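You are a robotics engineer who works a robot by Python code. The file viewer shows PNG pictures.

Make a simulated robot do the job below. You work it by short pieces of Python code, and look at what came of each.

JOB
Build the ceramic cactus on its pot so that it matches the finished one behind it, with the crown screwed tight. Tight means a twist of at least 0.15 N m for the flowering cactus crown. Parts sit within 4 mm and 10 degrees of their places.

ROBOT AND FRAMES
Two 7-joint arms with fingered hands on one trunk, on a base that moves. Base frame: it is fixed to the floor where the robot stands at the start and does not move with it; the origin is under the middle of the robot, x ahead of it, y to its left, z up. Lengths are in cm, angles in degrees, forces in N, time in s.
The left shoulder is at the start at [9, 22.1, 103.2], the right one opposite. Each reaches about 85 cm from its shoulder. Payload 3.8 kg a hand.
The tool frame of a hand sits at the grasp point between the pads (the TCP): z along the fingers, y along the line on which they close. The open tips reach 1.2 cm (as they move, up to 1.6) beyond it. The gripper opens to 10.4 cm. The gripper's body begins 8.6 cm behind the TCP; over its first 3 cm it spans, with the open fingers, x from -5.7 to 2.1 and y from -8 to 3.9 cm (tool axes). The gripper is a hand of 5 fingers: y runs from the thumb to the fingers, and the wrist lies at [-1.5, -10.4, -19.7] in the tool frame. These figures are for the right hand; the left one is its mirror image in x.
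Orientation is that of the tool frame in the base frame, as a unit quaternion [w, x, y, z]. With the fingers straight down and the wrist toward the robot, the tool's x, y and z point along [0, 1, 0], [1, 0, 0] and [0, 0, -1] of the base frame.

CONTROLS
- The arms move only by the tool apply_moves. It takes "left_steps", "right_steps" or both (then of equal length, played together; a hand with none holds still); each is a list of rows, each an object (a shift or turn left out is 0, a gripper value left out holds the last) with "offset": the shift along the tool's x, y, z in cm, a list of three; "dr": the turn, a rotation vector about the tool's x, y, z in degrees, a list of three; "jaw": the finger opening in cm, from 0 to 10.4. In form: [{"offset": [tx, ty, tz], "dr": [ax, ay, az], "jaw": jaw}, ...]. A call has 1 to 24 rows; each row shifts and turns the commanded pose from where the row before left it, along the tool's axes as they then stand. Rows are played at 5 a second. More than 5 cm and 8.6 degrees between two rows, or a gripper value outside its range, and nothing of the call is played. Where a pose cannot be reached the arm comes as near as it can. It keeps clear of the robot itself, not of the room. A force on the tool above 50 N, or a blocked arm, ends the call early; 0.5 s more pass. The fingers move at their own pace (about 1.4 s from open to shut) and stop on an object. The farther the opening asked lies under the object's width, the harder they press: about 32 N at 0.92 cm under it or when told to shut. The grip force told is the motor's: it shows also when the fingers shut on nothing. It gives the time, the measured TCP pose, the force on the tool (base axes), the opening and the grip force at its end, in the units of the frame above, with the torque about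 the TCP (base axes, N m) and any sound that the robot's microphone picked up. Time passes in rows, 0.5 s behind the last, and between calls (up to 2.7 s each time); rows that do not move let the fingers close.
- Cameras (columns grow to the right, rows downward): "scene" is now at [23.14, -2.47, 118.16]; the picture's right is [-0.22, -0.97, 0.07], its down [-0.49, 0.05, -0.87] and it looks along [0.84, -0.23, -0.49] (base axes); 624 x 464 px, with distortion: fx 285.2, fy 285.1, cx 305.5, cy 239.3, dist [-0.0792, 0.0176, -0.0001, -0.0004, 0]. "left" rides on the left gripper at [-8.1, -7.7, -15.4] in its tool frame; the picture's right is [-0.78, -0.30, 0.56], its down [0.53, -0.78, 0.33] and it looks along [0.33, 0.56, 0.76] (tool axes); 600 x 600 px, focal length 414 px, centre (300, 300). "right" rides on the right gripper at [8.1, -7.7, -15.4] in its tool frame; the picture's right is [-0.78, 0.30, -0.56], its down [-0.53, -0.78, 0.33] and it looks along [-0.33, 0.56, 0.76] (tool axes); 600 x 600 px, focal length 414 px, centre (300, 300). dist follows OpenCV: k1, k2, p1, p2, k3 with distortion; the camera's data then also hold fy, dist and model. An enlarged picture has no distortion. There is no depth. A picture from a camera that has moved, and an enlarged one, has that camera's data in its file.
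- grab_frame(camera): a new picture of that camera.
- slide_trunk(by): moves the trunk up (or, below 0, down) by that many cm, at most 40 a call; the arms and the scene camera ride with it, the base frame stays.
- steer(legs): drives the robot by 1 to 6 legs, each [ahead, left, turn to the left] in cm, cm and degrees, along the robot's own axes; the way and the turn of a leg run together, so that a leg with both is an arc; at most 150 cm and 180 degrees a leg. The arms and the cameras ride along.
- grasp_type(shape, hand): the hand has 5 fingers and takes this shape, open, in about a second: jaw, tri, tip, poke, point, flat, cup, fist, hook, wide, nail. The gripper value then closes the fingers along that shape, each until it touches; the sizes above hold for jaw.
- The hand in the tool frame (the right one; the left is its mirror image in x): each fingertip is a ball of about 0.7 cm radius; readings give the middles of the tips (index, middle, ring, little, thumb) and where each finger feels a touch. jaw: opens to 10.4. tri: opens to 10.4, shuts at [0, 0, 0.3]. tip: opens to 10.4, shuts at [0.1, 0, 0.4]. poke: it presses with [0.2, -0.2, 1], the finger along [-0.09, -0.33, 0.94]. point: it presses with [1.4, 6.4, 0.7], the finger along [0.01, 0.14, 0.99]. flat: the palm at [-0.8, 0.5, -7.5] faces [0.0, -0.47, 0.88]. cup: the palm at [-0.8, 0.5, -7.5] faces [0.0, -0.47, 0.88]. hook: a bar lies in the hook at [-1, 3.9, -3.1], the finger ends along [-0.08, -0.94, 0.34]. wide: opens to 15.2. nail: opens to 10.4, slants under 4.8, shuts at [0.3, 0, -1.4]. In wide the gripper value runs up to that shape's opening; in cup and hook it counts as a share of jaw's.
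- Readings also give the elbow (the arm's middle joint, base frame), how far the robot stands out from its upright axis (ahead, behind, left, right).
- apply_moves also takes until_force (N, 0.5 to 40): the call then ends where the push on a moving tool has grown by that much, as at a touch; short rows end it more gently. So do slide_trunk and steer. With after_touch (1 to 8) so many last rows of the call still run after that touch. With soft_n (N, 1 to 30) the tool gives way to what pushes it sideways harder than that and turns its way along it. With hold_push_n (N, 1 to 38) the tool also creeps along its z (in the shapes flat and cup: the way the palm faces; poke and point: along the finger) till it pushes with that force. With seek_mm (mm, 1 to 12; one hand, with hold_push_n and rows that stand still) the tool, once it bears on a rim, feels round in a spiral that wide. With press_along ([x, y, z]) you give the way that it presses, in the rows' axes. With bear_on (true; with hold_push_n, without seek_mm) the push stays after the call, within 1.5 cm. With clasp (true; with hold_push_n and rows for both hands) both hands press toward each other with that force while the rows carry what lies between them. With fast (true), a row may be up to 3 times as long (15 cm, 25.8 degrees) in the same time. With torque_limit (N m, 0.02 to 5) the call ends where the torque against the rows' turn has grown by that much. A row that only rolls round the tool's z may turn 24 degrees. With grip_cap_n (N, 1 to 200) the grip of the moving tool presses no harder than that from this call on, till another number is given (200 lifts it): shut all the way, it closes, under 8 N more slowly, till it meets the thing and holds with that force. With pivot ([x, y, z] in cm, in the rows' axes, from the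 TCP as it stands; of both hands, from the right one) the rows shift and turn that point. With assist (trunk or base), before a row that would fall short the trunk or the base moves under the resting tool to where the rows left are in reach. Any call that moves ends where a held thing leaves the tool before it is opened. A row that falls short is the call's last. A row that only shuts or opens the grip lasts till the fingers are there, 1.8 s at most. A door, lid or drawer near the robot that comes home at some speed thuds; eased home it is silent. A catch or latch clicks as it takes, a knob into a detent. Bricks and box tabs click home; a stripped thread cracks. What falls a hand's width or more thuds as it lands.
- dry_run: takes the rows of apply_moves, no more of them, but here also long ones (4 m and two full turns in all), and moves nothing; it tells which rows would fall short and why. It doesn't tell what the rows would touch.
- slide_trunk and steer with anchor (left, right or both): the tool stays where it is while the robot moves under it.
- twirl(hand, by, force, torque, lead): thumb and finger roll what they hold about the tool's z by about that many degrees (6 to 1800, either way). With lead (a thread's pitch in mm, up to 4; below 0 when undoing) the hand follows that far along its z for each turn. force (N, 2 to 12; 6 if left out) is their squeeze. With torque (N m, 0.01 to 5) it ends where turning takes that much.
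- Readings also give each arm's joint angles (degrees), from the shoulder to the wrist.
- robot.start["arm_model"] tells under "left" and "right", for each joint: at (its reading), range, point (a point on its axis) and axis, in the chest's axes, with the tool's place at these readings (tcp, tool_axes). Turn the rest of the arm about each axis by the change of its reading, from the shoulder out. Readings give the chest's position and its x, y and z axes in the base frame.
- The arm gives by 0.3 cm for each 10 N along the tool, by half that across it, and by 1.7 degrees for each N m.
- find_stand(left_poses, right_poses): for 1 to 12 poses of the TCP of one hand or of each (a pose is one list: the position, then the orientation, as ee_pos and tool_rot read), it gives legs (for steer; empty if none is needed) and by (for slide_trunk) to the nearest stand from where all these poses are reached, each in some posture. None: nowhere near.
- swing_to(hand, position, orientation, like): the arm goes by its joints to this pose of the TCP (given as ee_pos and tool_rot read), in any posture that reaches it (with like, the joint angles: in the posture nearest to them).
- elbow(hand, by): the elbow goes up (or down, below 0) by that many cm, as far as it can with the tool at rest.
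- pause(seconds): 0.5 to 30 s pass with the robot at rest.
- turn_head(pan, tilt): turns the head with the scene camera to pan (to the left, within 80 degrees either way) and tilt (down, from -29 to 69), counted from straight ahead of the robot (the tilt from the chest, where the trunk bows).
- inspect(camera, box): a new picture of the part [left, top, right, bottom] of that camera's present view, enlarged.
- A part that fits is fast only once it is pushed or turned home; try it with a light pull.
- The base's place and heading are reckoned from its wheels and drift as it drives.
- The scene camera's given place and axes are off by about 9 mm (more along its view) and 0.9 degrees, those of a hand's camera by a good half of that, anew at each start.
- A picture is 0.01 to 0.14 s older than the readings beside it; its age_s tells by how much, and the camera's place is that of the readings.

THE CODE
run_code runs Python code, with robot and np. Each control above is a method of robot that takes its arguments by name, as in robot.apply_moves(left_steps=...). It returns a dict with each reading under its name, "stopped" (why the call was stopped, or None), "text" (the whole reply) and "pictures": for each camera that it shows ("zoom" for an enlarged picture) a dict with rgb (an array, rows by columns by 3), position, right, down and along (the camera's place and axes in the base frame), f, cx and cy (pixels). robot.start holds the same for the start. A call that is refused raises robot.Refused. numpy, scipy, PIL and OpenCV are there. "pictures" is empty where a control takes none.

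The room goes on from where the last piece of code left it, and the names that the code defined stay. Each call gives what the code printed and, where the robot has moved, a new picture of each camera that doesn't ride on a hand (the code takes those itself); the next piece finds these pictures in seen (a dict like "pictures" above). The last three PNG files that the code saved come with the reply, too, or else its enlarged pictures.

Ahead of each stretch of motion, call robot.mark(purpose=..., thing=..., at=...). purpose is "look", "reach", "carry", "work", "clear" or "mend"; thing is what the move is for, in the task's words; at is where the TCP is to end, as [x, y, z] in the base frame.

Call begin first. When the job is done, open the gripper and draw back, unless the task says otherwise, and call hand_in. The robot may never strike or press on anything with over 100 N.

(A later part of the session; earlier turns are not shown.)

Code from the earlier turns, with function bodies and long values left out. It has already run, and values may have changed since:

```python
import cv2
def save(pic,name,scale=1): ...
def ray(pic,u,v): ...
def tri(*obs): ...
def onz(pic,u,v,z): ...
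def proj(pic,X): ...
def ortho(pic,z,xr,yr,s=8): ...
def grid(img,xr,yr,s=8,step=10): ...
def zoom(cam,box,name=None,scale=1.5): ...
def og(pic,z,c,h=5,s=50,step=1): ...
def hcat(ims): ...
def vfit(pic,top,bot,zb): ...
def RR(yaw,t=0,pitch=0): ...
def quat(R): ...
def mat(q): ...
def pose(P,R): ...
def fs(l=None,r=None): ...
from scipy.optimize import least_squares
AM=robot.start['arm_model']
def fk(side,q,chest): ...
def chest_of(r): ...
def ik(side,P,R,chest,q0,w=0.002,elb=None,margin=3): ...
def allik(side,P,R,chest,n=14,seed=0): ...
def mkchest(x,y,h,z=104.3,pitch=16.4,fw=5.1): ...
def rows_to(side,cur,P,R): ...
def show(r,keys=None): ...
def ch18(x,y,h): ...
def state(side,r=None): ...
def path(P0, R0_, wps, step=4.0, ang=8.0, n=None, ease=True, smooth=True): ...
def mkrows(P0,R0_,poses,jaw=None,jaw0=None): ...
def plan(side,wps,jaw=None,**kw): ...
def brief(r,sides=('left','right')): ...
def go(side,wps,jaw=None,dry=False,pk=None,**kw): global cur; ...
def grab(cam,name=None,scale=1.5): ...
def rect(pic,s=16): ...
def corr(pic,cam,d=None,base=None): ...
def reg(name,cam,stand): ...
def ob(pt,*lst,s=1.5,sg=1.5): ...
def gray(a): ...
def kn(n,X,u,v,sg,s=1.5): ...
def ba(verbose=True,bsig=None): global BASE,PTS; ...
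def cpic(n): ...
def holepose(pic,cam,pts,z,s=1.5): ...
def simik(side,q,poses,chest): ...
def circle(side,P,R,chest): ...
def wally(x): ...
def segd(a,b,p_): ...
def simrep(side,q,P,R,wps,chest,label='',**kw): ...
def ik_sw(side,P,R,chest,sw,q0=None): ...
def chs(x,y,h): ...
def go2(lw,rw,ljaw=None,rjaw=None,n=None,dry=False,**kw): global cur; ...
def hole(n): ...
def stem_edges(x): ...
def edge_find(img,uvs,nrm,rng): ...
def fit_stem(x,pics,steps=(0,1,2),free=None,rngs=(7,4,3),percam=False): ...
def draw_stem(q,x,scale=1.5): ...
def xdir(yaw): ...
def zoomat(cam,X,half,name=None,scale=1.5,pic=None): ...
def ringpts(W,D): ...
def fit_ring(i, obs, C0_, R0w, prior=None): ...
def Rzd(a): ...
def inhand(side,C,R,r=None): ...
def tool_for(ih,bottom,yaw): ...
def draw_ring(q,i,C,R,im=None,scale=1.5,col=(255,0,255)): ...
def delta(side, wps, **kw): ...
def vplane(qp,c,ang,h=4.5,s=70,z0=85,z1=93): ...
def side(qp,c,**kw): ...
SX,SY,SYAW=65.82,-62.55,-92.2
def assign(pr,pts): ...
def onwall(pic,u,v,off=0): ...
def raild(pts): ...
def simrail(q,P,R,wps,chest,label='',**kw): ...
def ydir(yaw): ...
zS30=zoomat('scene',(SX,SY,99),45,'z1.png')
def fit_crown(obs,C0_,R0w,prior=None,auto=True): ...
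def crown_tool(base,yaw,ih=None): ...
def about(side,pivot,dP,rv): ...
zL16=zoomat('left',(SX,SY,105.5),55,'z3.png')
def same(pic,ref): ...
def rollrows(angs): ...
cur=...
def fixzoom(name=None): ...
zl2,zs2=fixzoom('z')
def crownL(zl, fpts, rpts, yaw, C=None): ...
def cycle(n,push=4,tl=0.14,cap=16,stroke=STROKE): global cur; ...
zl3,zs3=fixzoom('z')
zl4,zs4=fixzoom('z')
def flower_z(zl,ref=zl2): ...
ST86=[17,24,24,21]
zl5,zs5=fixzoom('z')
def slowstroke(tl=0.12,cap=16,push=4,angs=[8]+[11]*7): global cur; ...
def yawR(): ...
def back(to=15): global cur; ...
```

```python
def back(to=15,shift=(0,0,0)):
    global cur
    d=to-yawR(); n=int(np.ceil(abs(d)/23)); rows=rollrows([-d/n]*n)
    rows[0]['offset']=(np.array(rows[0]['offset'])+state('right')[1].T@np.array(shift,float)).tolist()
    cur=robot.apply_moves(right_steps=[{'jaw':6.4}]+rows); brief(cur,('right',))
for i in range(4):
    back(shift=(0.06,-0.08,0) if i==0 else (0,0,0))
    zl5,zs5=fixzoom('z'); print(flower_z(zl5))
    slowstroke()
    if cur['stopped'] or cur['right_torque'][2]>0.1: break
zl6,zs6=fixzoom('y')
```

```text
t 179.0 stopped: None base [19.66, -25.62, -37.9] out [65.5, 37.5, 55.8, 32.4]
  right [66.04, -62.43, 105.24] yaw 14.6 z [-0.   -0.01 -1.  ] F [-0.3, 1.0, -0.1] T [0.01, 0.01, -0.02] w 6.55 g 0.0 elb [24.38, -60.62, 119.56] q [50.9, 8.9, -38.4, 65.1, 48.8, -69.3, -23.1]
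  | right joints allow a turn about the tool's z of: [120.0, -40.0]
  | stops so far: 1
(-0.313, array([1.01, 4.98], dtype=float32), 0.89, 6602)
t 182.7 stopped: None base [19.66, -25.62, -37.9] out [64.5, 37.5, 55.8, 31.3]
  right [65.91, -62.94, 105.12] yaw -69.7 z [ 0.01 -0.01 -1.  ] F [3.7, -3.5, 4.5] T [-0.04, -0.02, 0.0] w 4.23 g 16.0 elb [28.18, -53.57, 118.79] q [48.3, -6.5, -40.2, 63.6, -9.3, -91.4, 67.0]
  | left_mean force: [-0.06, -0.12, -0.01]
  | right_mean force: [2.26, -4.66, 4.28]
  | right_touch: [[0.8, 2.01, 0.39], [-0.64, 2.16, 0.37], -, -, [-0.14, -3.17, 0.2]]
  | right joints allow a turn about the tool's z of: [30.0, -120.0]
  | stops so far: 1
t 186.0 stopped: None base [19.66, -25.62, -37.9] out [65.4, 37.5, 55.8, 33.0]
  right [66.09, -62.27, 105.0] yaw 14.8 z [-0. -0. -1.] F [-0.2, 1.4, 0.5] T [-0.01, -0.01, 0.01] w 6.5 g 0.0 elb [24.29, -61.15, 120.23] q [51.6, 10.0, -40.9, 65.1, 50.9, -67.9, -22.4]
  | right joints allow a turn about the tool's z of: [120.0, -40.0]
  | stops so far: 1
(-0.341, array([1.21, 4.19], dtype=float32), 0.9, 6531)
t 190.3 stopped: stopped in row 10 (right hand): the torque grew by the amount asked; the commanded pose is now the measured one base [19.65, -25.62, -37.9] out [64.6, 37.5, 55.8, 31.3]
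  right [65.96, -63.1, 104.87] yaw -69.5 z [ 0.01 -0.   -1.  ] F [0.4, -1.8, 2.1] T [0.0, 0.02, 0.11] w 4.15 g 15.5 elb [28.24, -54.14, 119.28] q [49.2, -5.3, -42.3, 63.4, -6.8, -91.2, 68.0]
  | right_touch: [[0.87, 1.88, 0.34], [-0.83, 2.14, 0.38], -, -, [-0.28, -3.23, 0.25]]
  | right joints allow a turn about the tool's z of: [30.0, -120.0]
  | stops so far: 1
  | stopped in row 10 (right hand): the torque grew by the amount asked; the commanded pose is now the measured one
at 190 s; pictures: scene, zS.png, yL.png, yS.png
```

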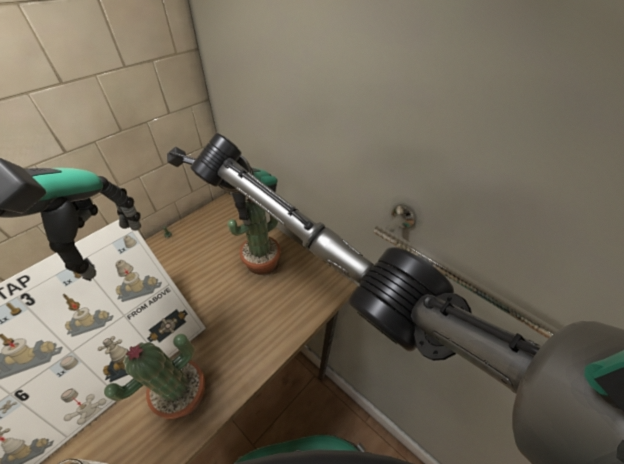

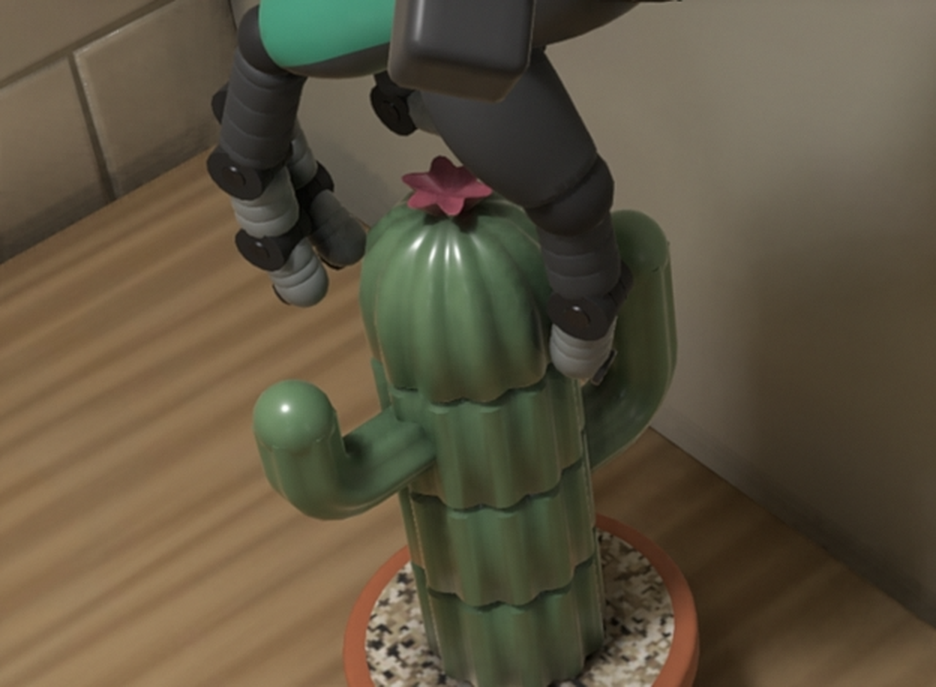

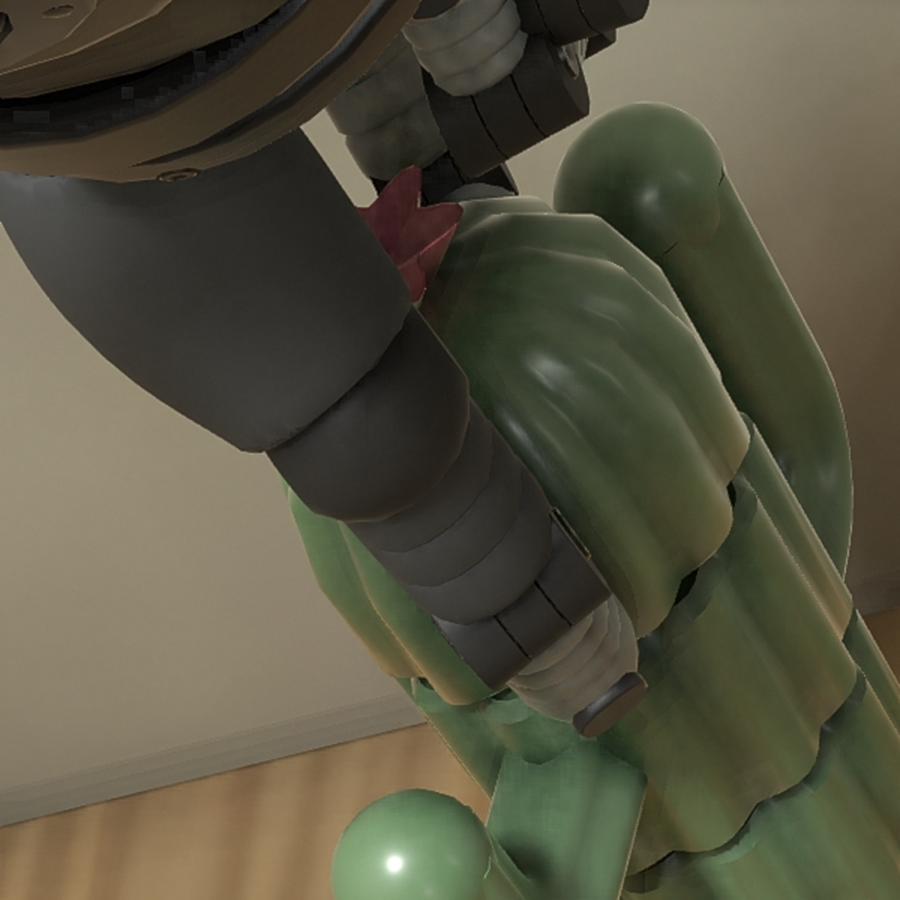

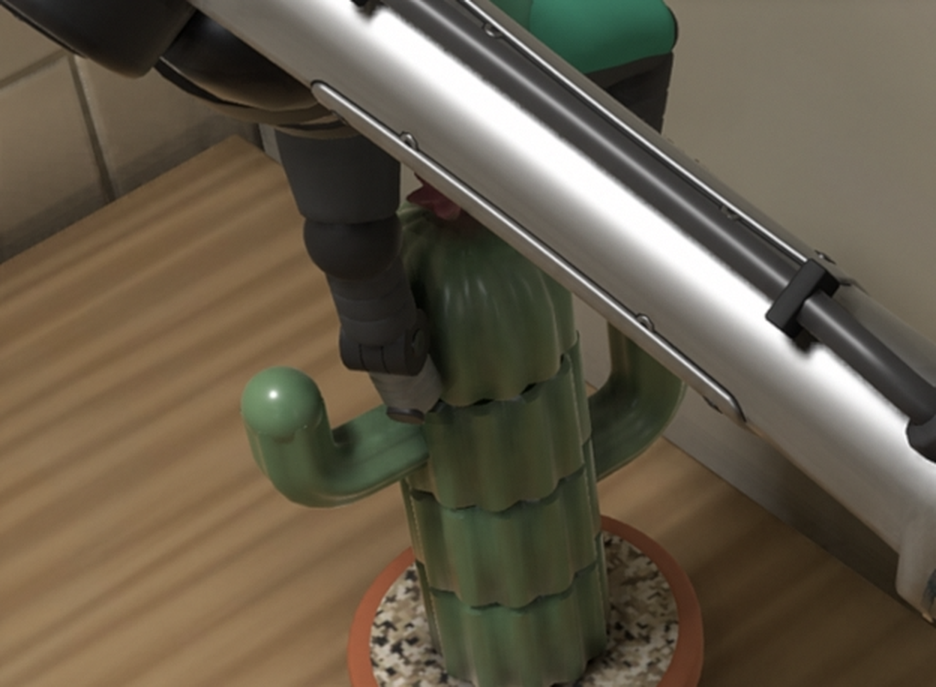

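```python
back(to=14,shift=(-0.05,0.1,0.5))
zl7,zs7=fixzoom('z'); zr7=zoomat('right',(SX,SY,100.0),150,'z1.png'); cR7b=cur
zS33=same(zoomat('scene',(SX,SY,97),45),zS30)
```

```text
Traceback (most recent call last):
  File "code92", line 2, in <module>
    back(to=14,shift=(-0.05,0.1,0.5))
    ~~~~^^^^^^^^^^^^^^^^^^^^^^^^^^^^^
  File "code91", line 6, in back
    cur=robot.apply_moves(right_steps=[{'jaw':6.4}]+rows); brief(cur,('right',))
Refused: row 2 steps farther than a row can; nothing moved
at 190 s; pictures: scene
```

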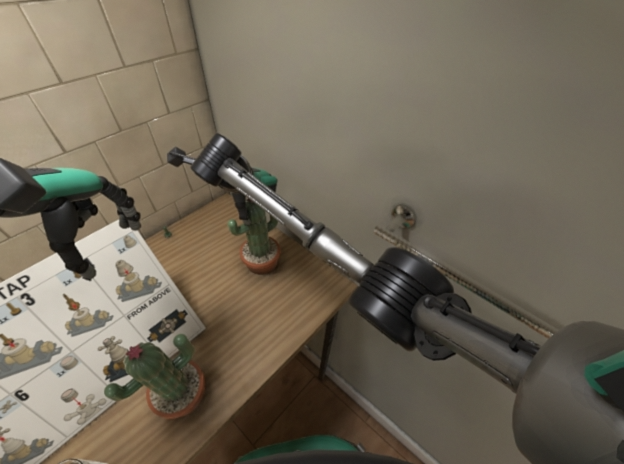

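```python
def back(to=15,shift=None):
    global cur
    d=to-yawR(); n=int(np.ceil(abs(d)/23)); rows=rollrows([-d/n]*n)
    if shift is not None: rows=[{'offset':(state('right')[1].T@np.array(shift,float)).tolist()}]+rows
    cur=robot.apply_moves(right_steps=[{'jaw':6.4}]+rows); brief(cur,('right',))
back(to=14,shift=(-0.05,0.1,0.5))
zl7,zs7=fixzoom('z'); zr7=zoomat('right',(SX,SY,100.0),150,'z1.png'); cR7b=cur
```

```text
t 192.9 stopped: None base [19.66, -25.62, -37.9] out [65.5, 37.5, 55.8, 33.7]
  right [66.17, -62.42, 105.35] yaw 13.8 z [ 0.01 -0.01 -1.  ] F [-1.1, -0.1, 1.0] T [0.02, 0.0, 0.01] w 6.57 g 0.0 elb [23.82, -61.38, 120.38] q [52.7, 11.3, -43.2, 65.9, 52.0, -66.8, -20.0]
  | right_touch: [-, -, -, -, [0.12, -3.4, 0.3]]
  | right joints allow a turn about the tool's z of: [120.0, -40.0]
  | stops so far: 1
at 193 s; pictures: scene, zL.png, zS.png, z1.png
```

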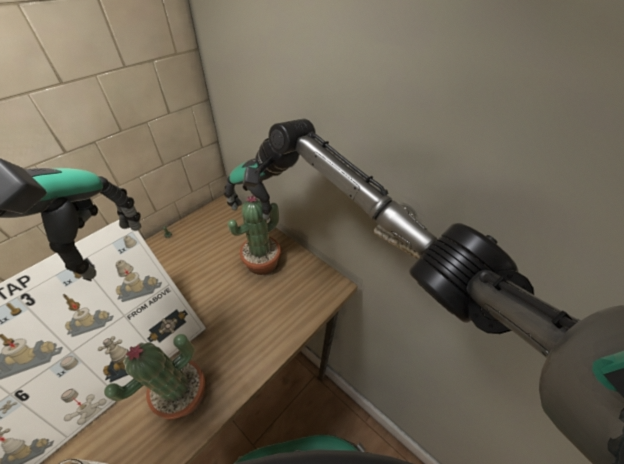

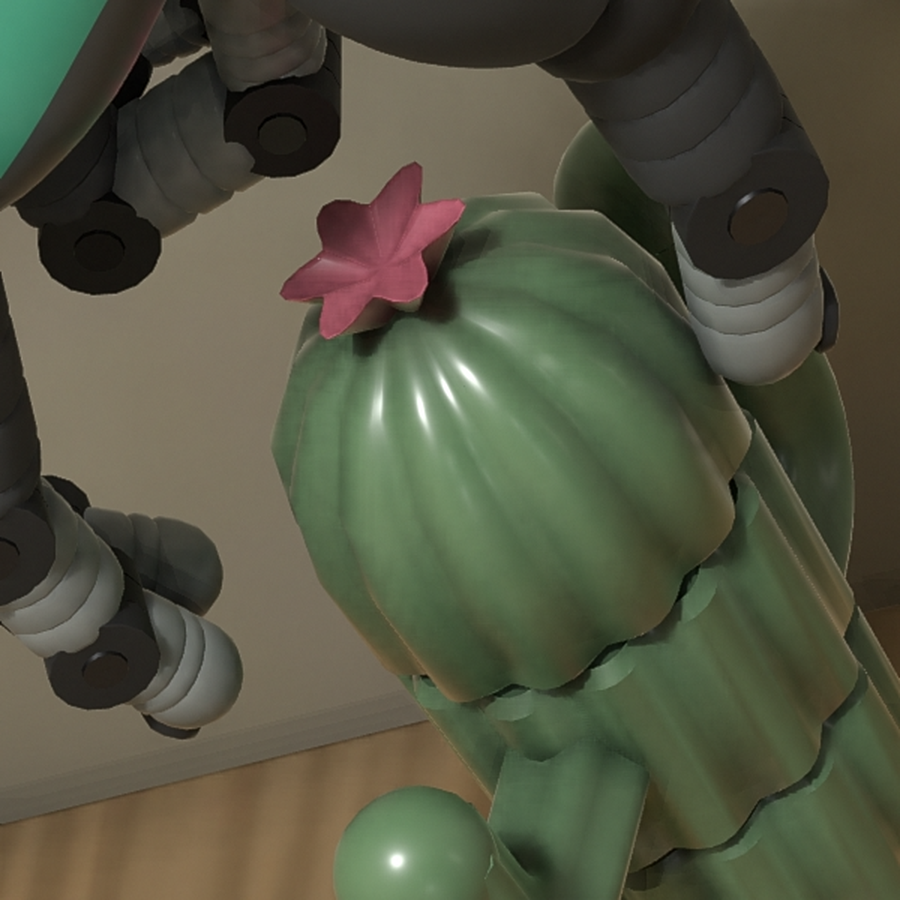

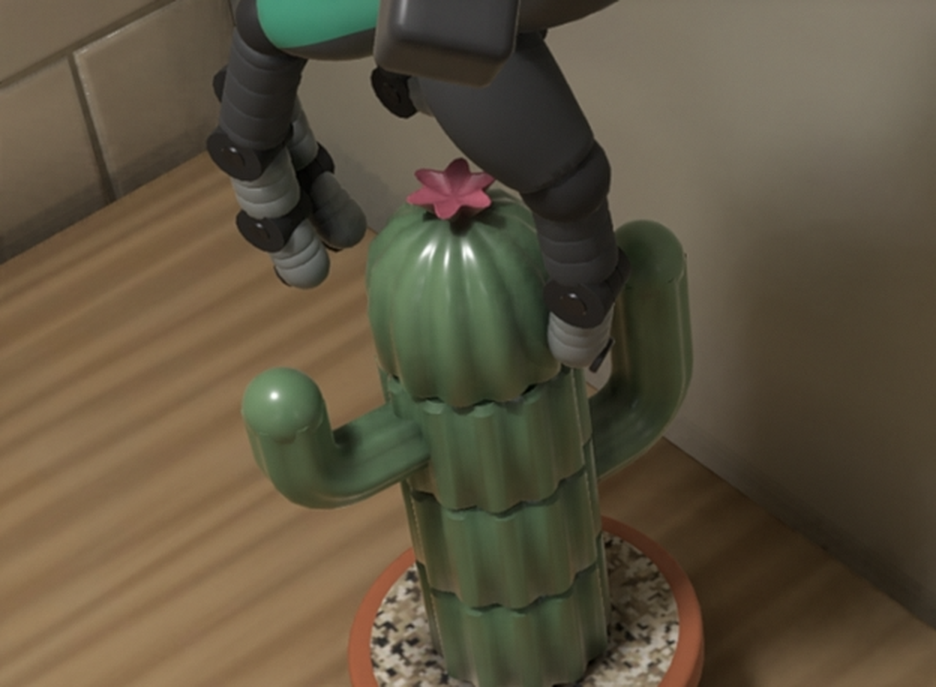

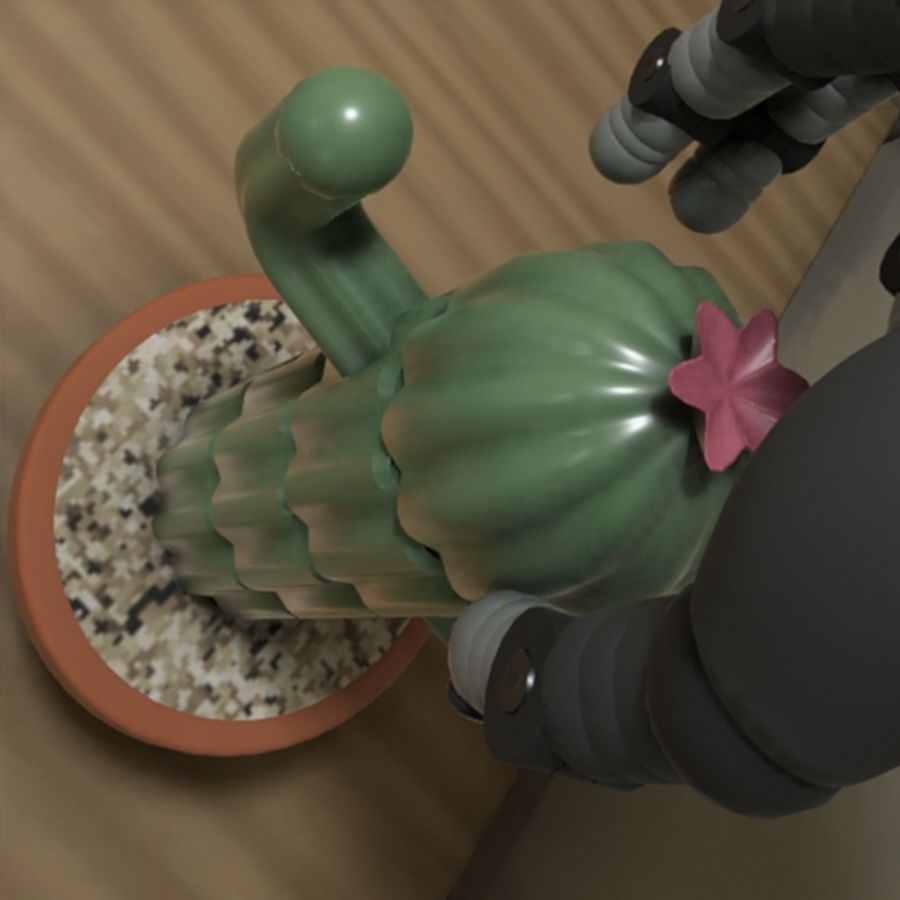

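```python
pS=grab('scene','a_S.png',2); pL=grab('left','a_L.png',1.5); pR=grab('right','a_R.png',1.5)
print(pS['position'],pL['position'],pR['position'])
print(AM['left']['range'])
```

```text
[ 25.53 -32.26 148.67] [ 49.25 -32.22 136.59] [ 56.62 -56.14 120.71]
[[-66.0, 170.0], [-23.0, 147.0], [-147.0, 147.0], [2.0, 144.0], [-164.0, 164.0], [-115.0, 115.0], [-172.0, 172.0]]
at 193 s; pictures: a_S.png, a_L.png, a_R.png
```

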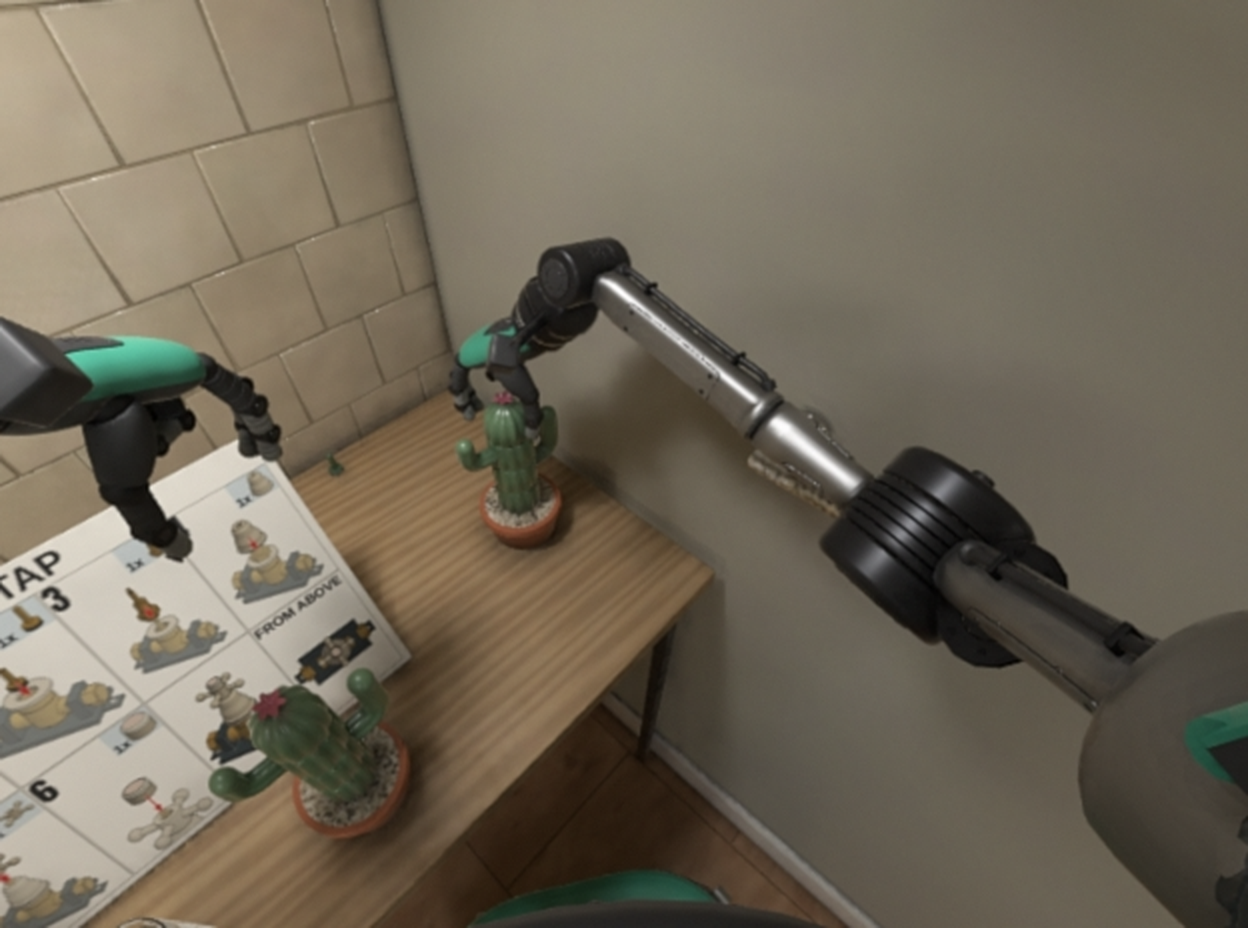

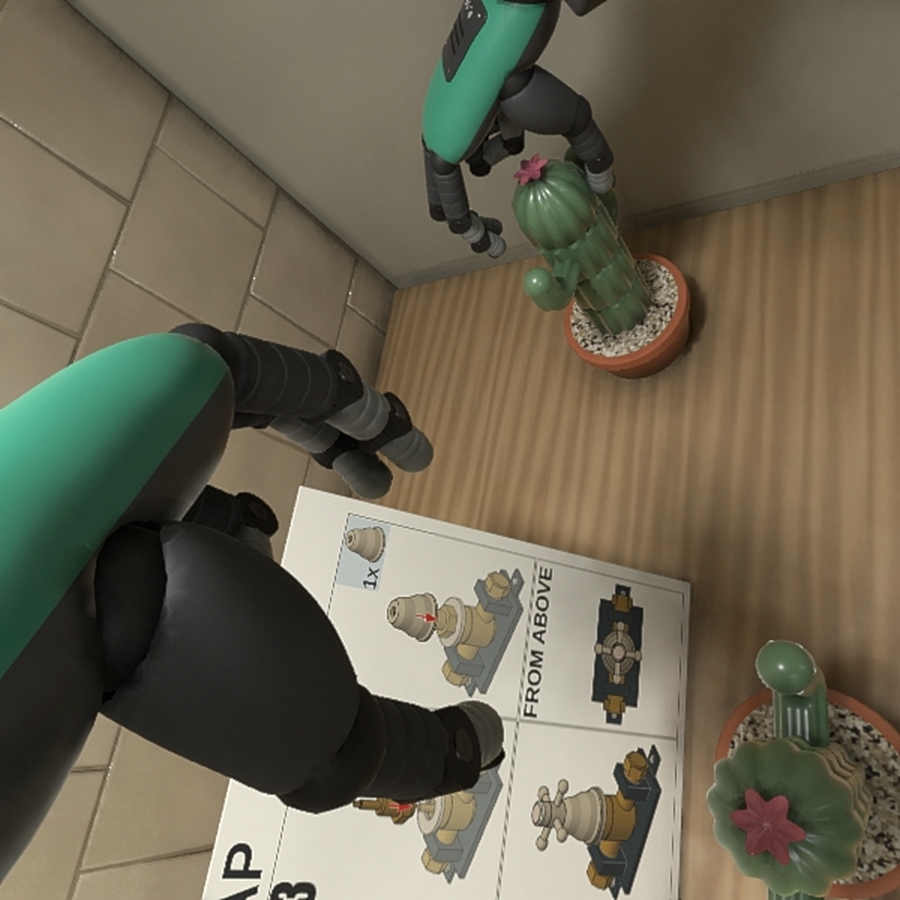

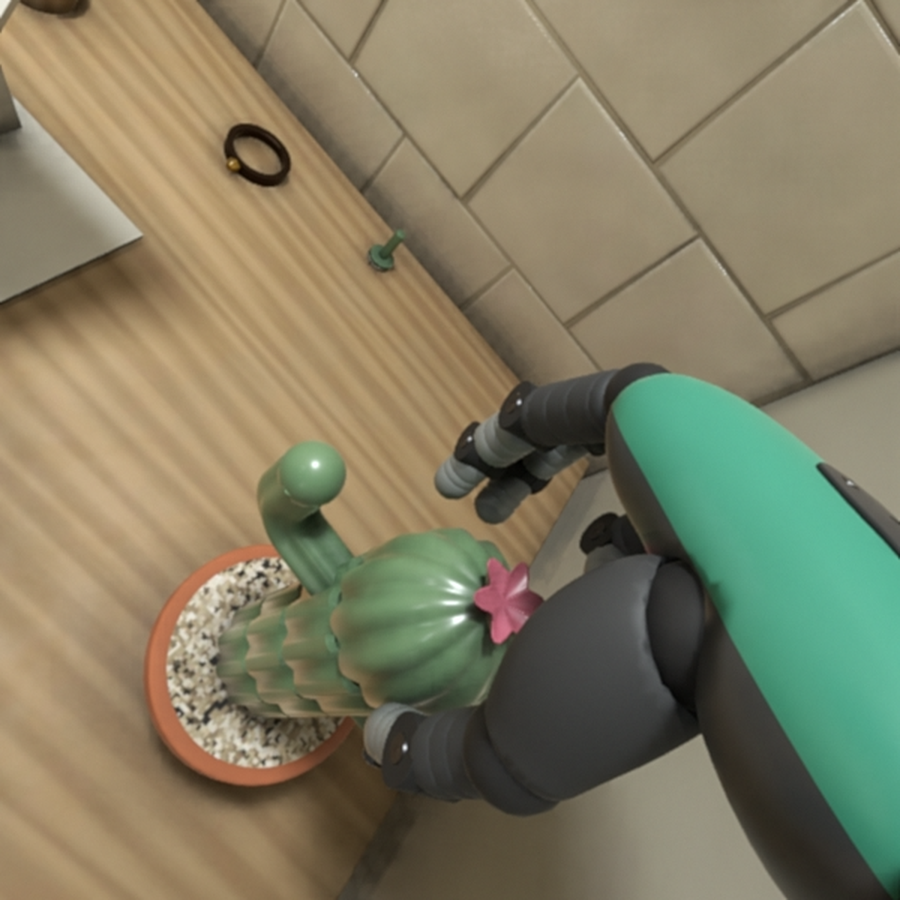

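```python
X=np.array([65.65,-61.5,99.5])
zS=zoomat('scene',X,42,'b_S.png',1.5,pS); zL=zoomat('left',X,90,'b_L.png',1.5,pL); zR=zoom('right',[80,260,380,560],'b_R.png',1.5)
print(zS['rgb'].shape,zL['rgb'].shape,zR['rgb'].shape)
```

```text
(458, 624, 3) (600, 600, 3) (600, 600, 3)
at 193 s; pictures: b_S.png, b_L.png, b_R.png
```

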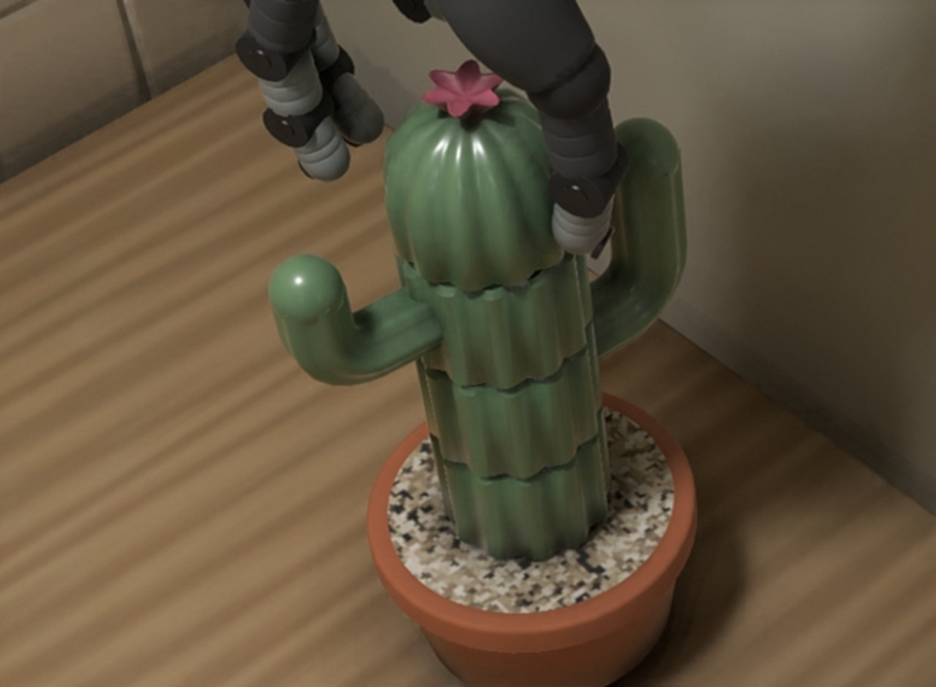

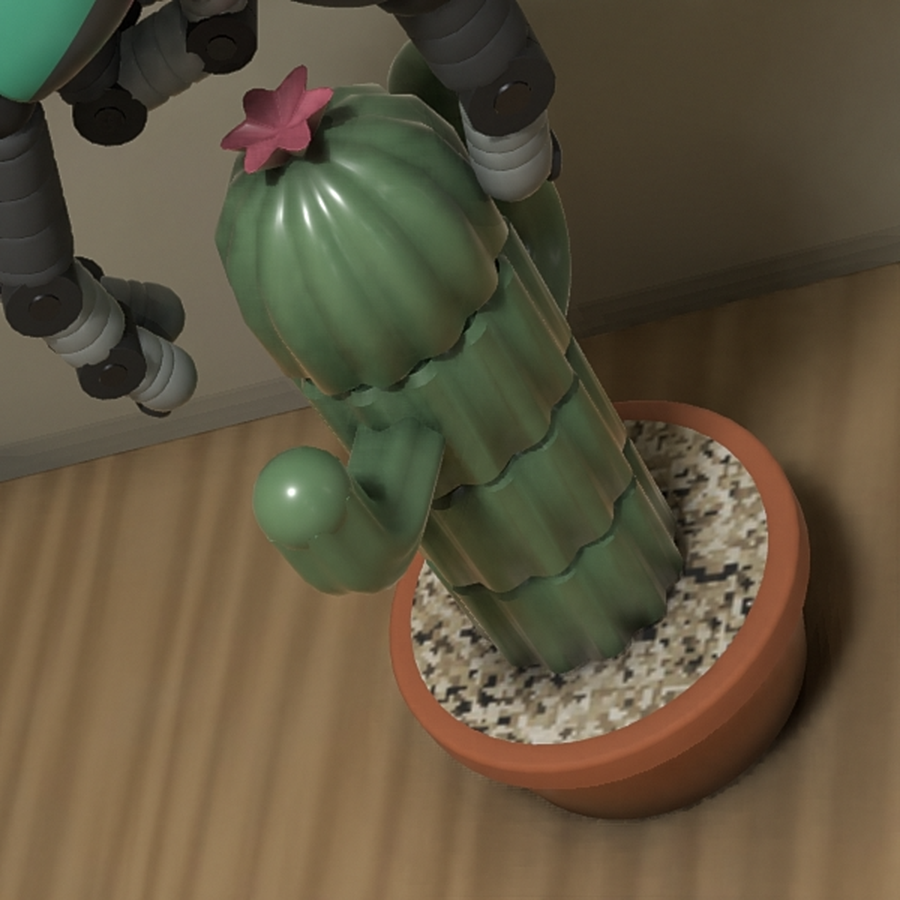

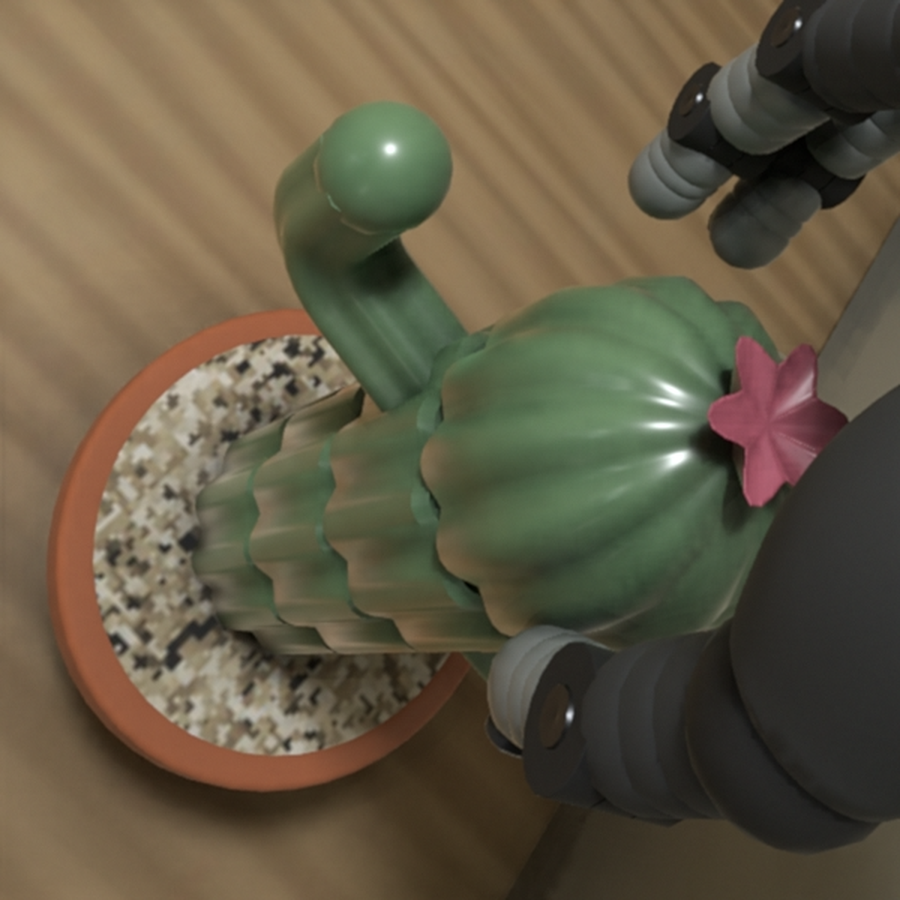

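```python
cS,cL,cR=corr(zS,'scene'),corr(zL,'left'),corr(zR,'right')
cS=same(zS,cS); 
def zc(z,pic,cam):
    # zoom picture with the calibration applied in the parent camera's axes
    M0=np.array([pic['right'],pic['down'],pic['along']]).T; c=corr(pic,cam); M1=np.array([c['right'],c['down'],c['along']]).T
    U,_,Vt=np.linalg.svd(M0); M0=U@Vt
    D=M1@M0.T; q=dict(z); q.update(position=np.array(z['position'])+(c['position']-np.array(pic['position'])),right=D@np.array(z['right']),down=D@np.array(z['down']),along=D@np.array(z['along'])); return q
print(zS['right'],pS['right'],zS['cx'],zS['cy'],zS['f'])
cS,cL,cR=zc(zS,pS,'scene'),zc(zL,pL,'left'),zc(zR,pR,'right')
k=1/1.5
ball=tri((cS,305*k,288*k),(cL,301*k,494*k),(cR,385*k,167*k)); print('ball',ball)
fl=tri((cS,464*k,92*k),(cL,279*k,126*k),(cR,775*k,422*k)); print('flower',fl)
d=ball[0]-fl[0]; print('short arm yaw',np.degrees(np.arctan2(d[1],d[0])),np.hypot(d[0],d[1]))
print('ball R only',onz(cR,385*k,167*k,104.2),'L',onz(cL,301*k,494*k,104.2),'S',onz(cS,305*k,288*k,104.2))
# inner rim of the pot
for nm,c,pts in [('S',cS,[(388,510),(400,470),(420,575),(470,602),(530,613),(600,598),(650,560),(673,500),(655,445),(620,412)]),('L',cL,[(412,630),(425,690),(480,732),(545,745),(620,725),(700,672),(750,605),(768,530),(745,465),(690,428),(640,421)]),('R',cR,[(94,560),(105,480),(150,405),(220,352),(290,335),(115,650),(180,725),(270,755),(350,740),(420,692)])]:
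    Pp=np.array([onz(c,u*k,v*k,91.4) for u,v in pts])
    s=least_squares(lambda x:np.hypot(Pp[:,0]-x[0],Pp[:,1]-x[1])-x[2],[65.6,-62.6,4.8]); print(nm,s.x.round(2),np.abs(s.fun).max().round(2))
```

```text
[-0.77 -0.64  0.  ] [-0.77 -0.64  0.  ] 599.8 276.7 1534.2
ball (array([ 66.17, -56.85, 105.04]), [0.05, 0.06, 0.01])
flower (array([ 65.2 , -62.23, 108.92]), [0.08, 0.05, 0.08])
short arm yaw 79.78789181137306 5.463002630756807
ball R only [ 66.64 -56.92 104.2 ] L [ 66.69 -57.59 104.2 ] S [ 66.89 -57.26 104.2 ]
S [ 65.58 -62.71   4.58] 0.13
L [ 65.55 -63.01   4.63] 0.08
R [ 65.58 -62.41   4.61] 0.04
at 193 s; pictures: none, as the robot has not moved
```

```python
Pr,Rr=state('right')
def tl(X): return (Rr.T@(X-Pr)).round(2)
for nm,o in [('idx tip',((cS,324,155),(cL,165,378),(cR,672,176))),('idx DIP hub',((cS,292,126),(cL,110,376),(cR,695,105))),('idx PIP hub',((cS,264,57),(cL,44,308),(cR,788,28))),('mid tip',((cS,360,118),(cL,156,311),(cR,750,226))),('th IP hub',((cS,576,194),(cL,511,98),(cR,556,716)))]:
    X,e=tri(*[(c,u*k,v*k) for c,u,v in o]); print(nm,tl(X),e)
zz=zoomat('left',Pr+np.array([-2,-2,9]),110,'c_L.png',1.5,pL)
zz2=zoomat('scene',Pr+np.array([-2,-2,9]),55,'c_S.png',1.5,pS)
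Pl,Rl=state('left')
zz3=zoom('scene',[0,130,205,310],'c_S2.png',1.5)
```

```text
idx tip [ 1.32  3.61 -0.24] [0.03, 0.01, 0.02]
idx DIP hub [ 1.83  4.19 -1.42] [0.13, 0.1, 0.1]
idx PIP hub [ 2.17  4.19 -4.07] [0.09, 0.07, 0.09]
mid tip [-0.17  3.42 -0.56] [0.06, 0.04, 0.05]
th IP hub [ 1.29 -4.76 -2.28] [0.09, 0.06, 0.13]
at 193 s; pictures: c_L.png, c_S.png, c_S2.png
```

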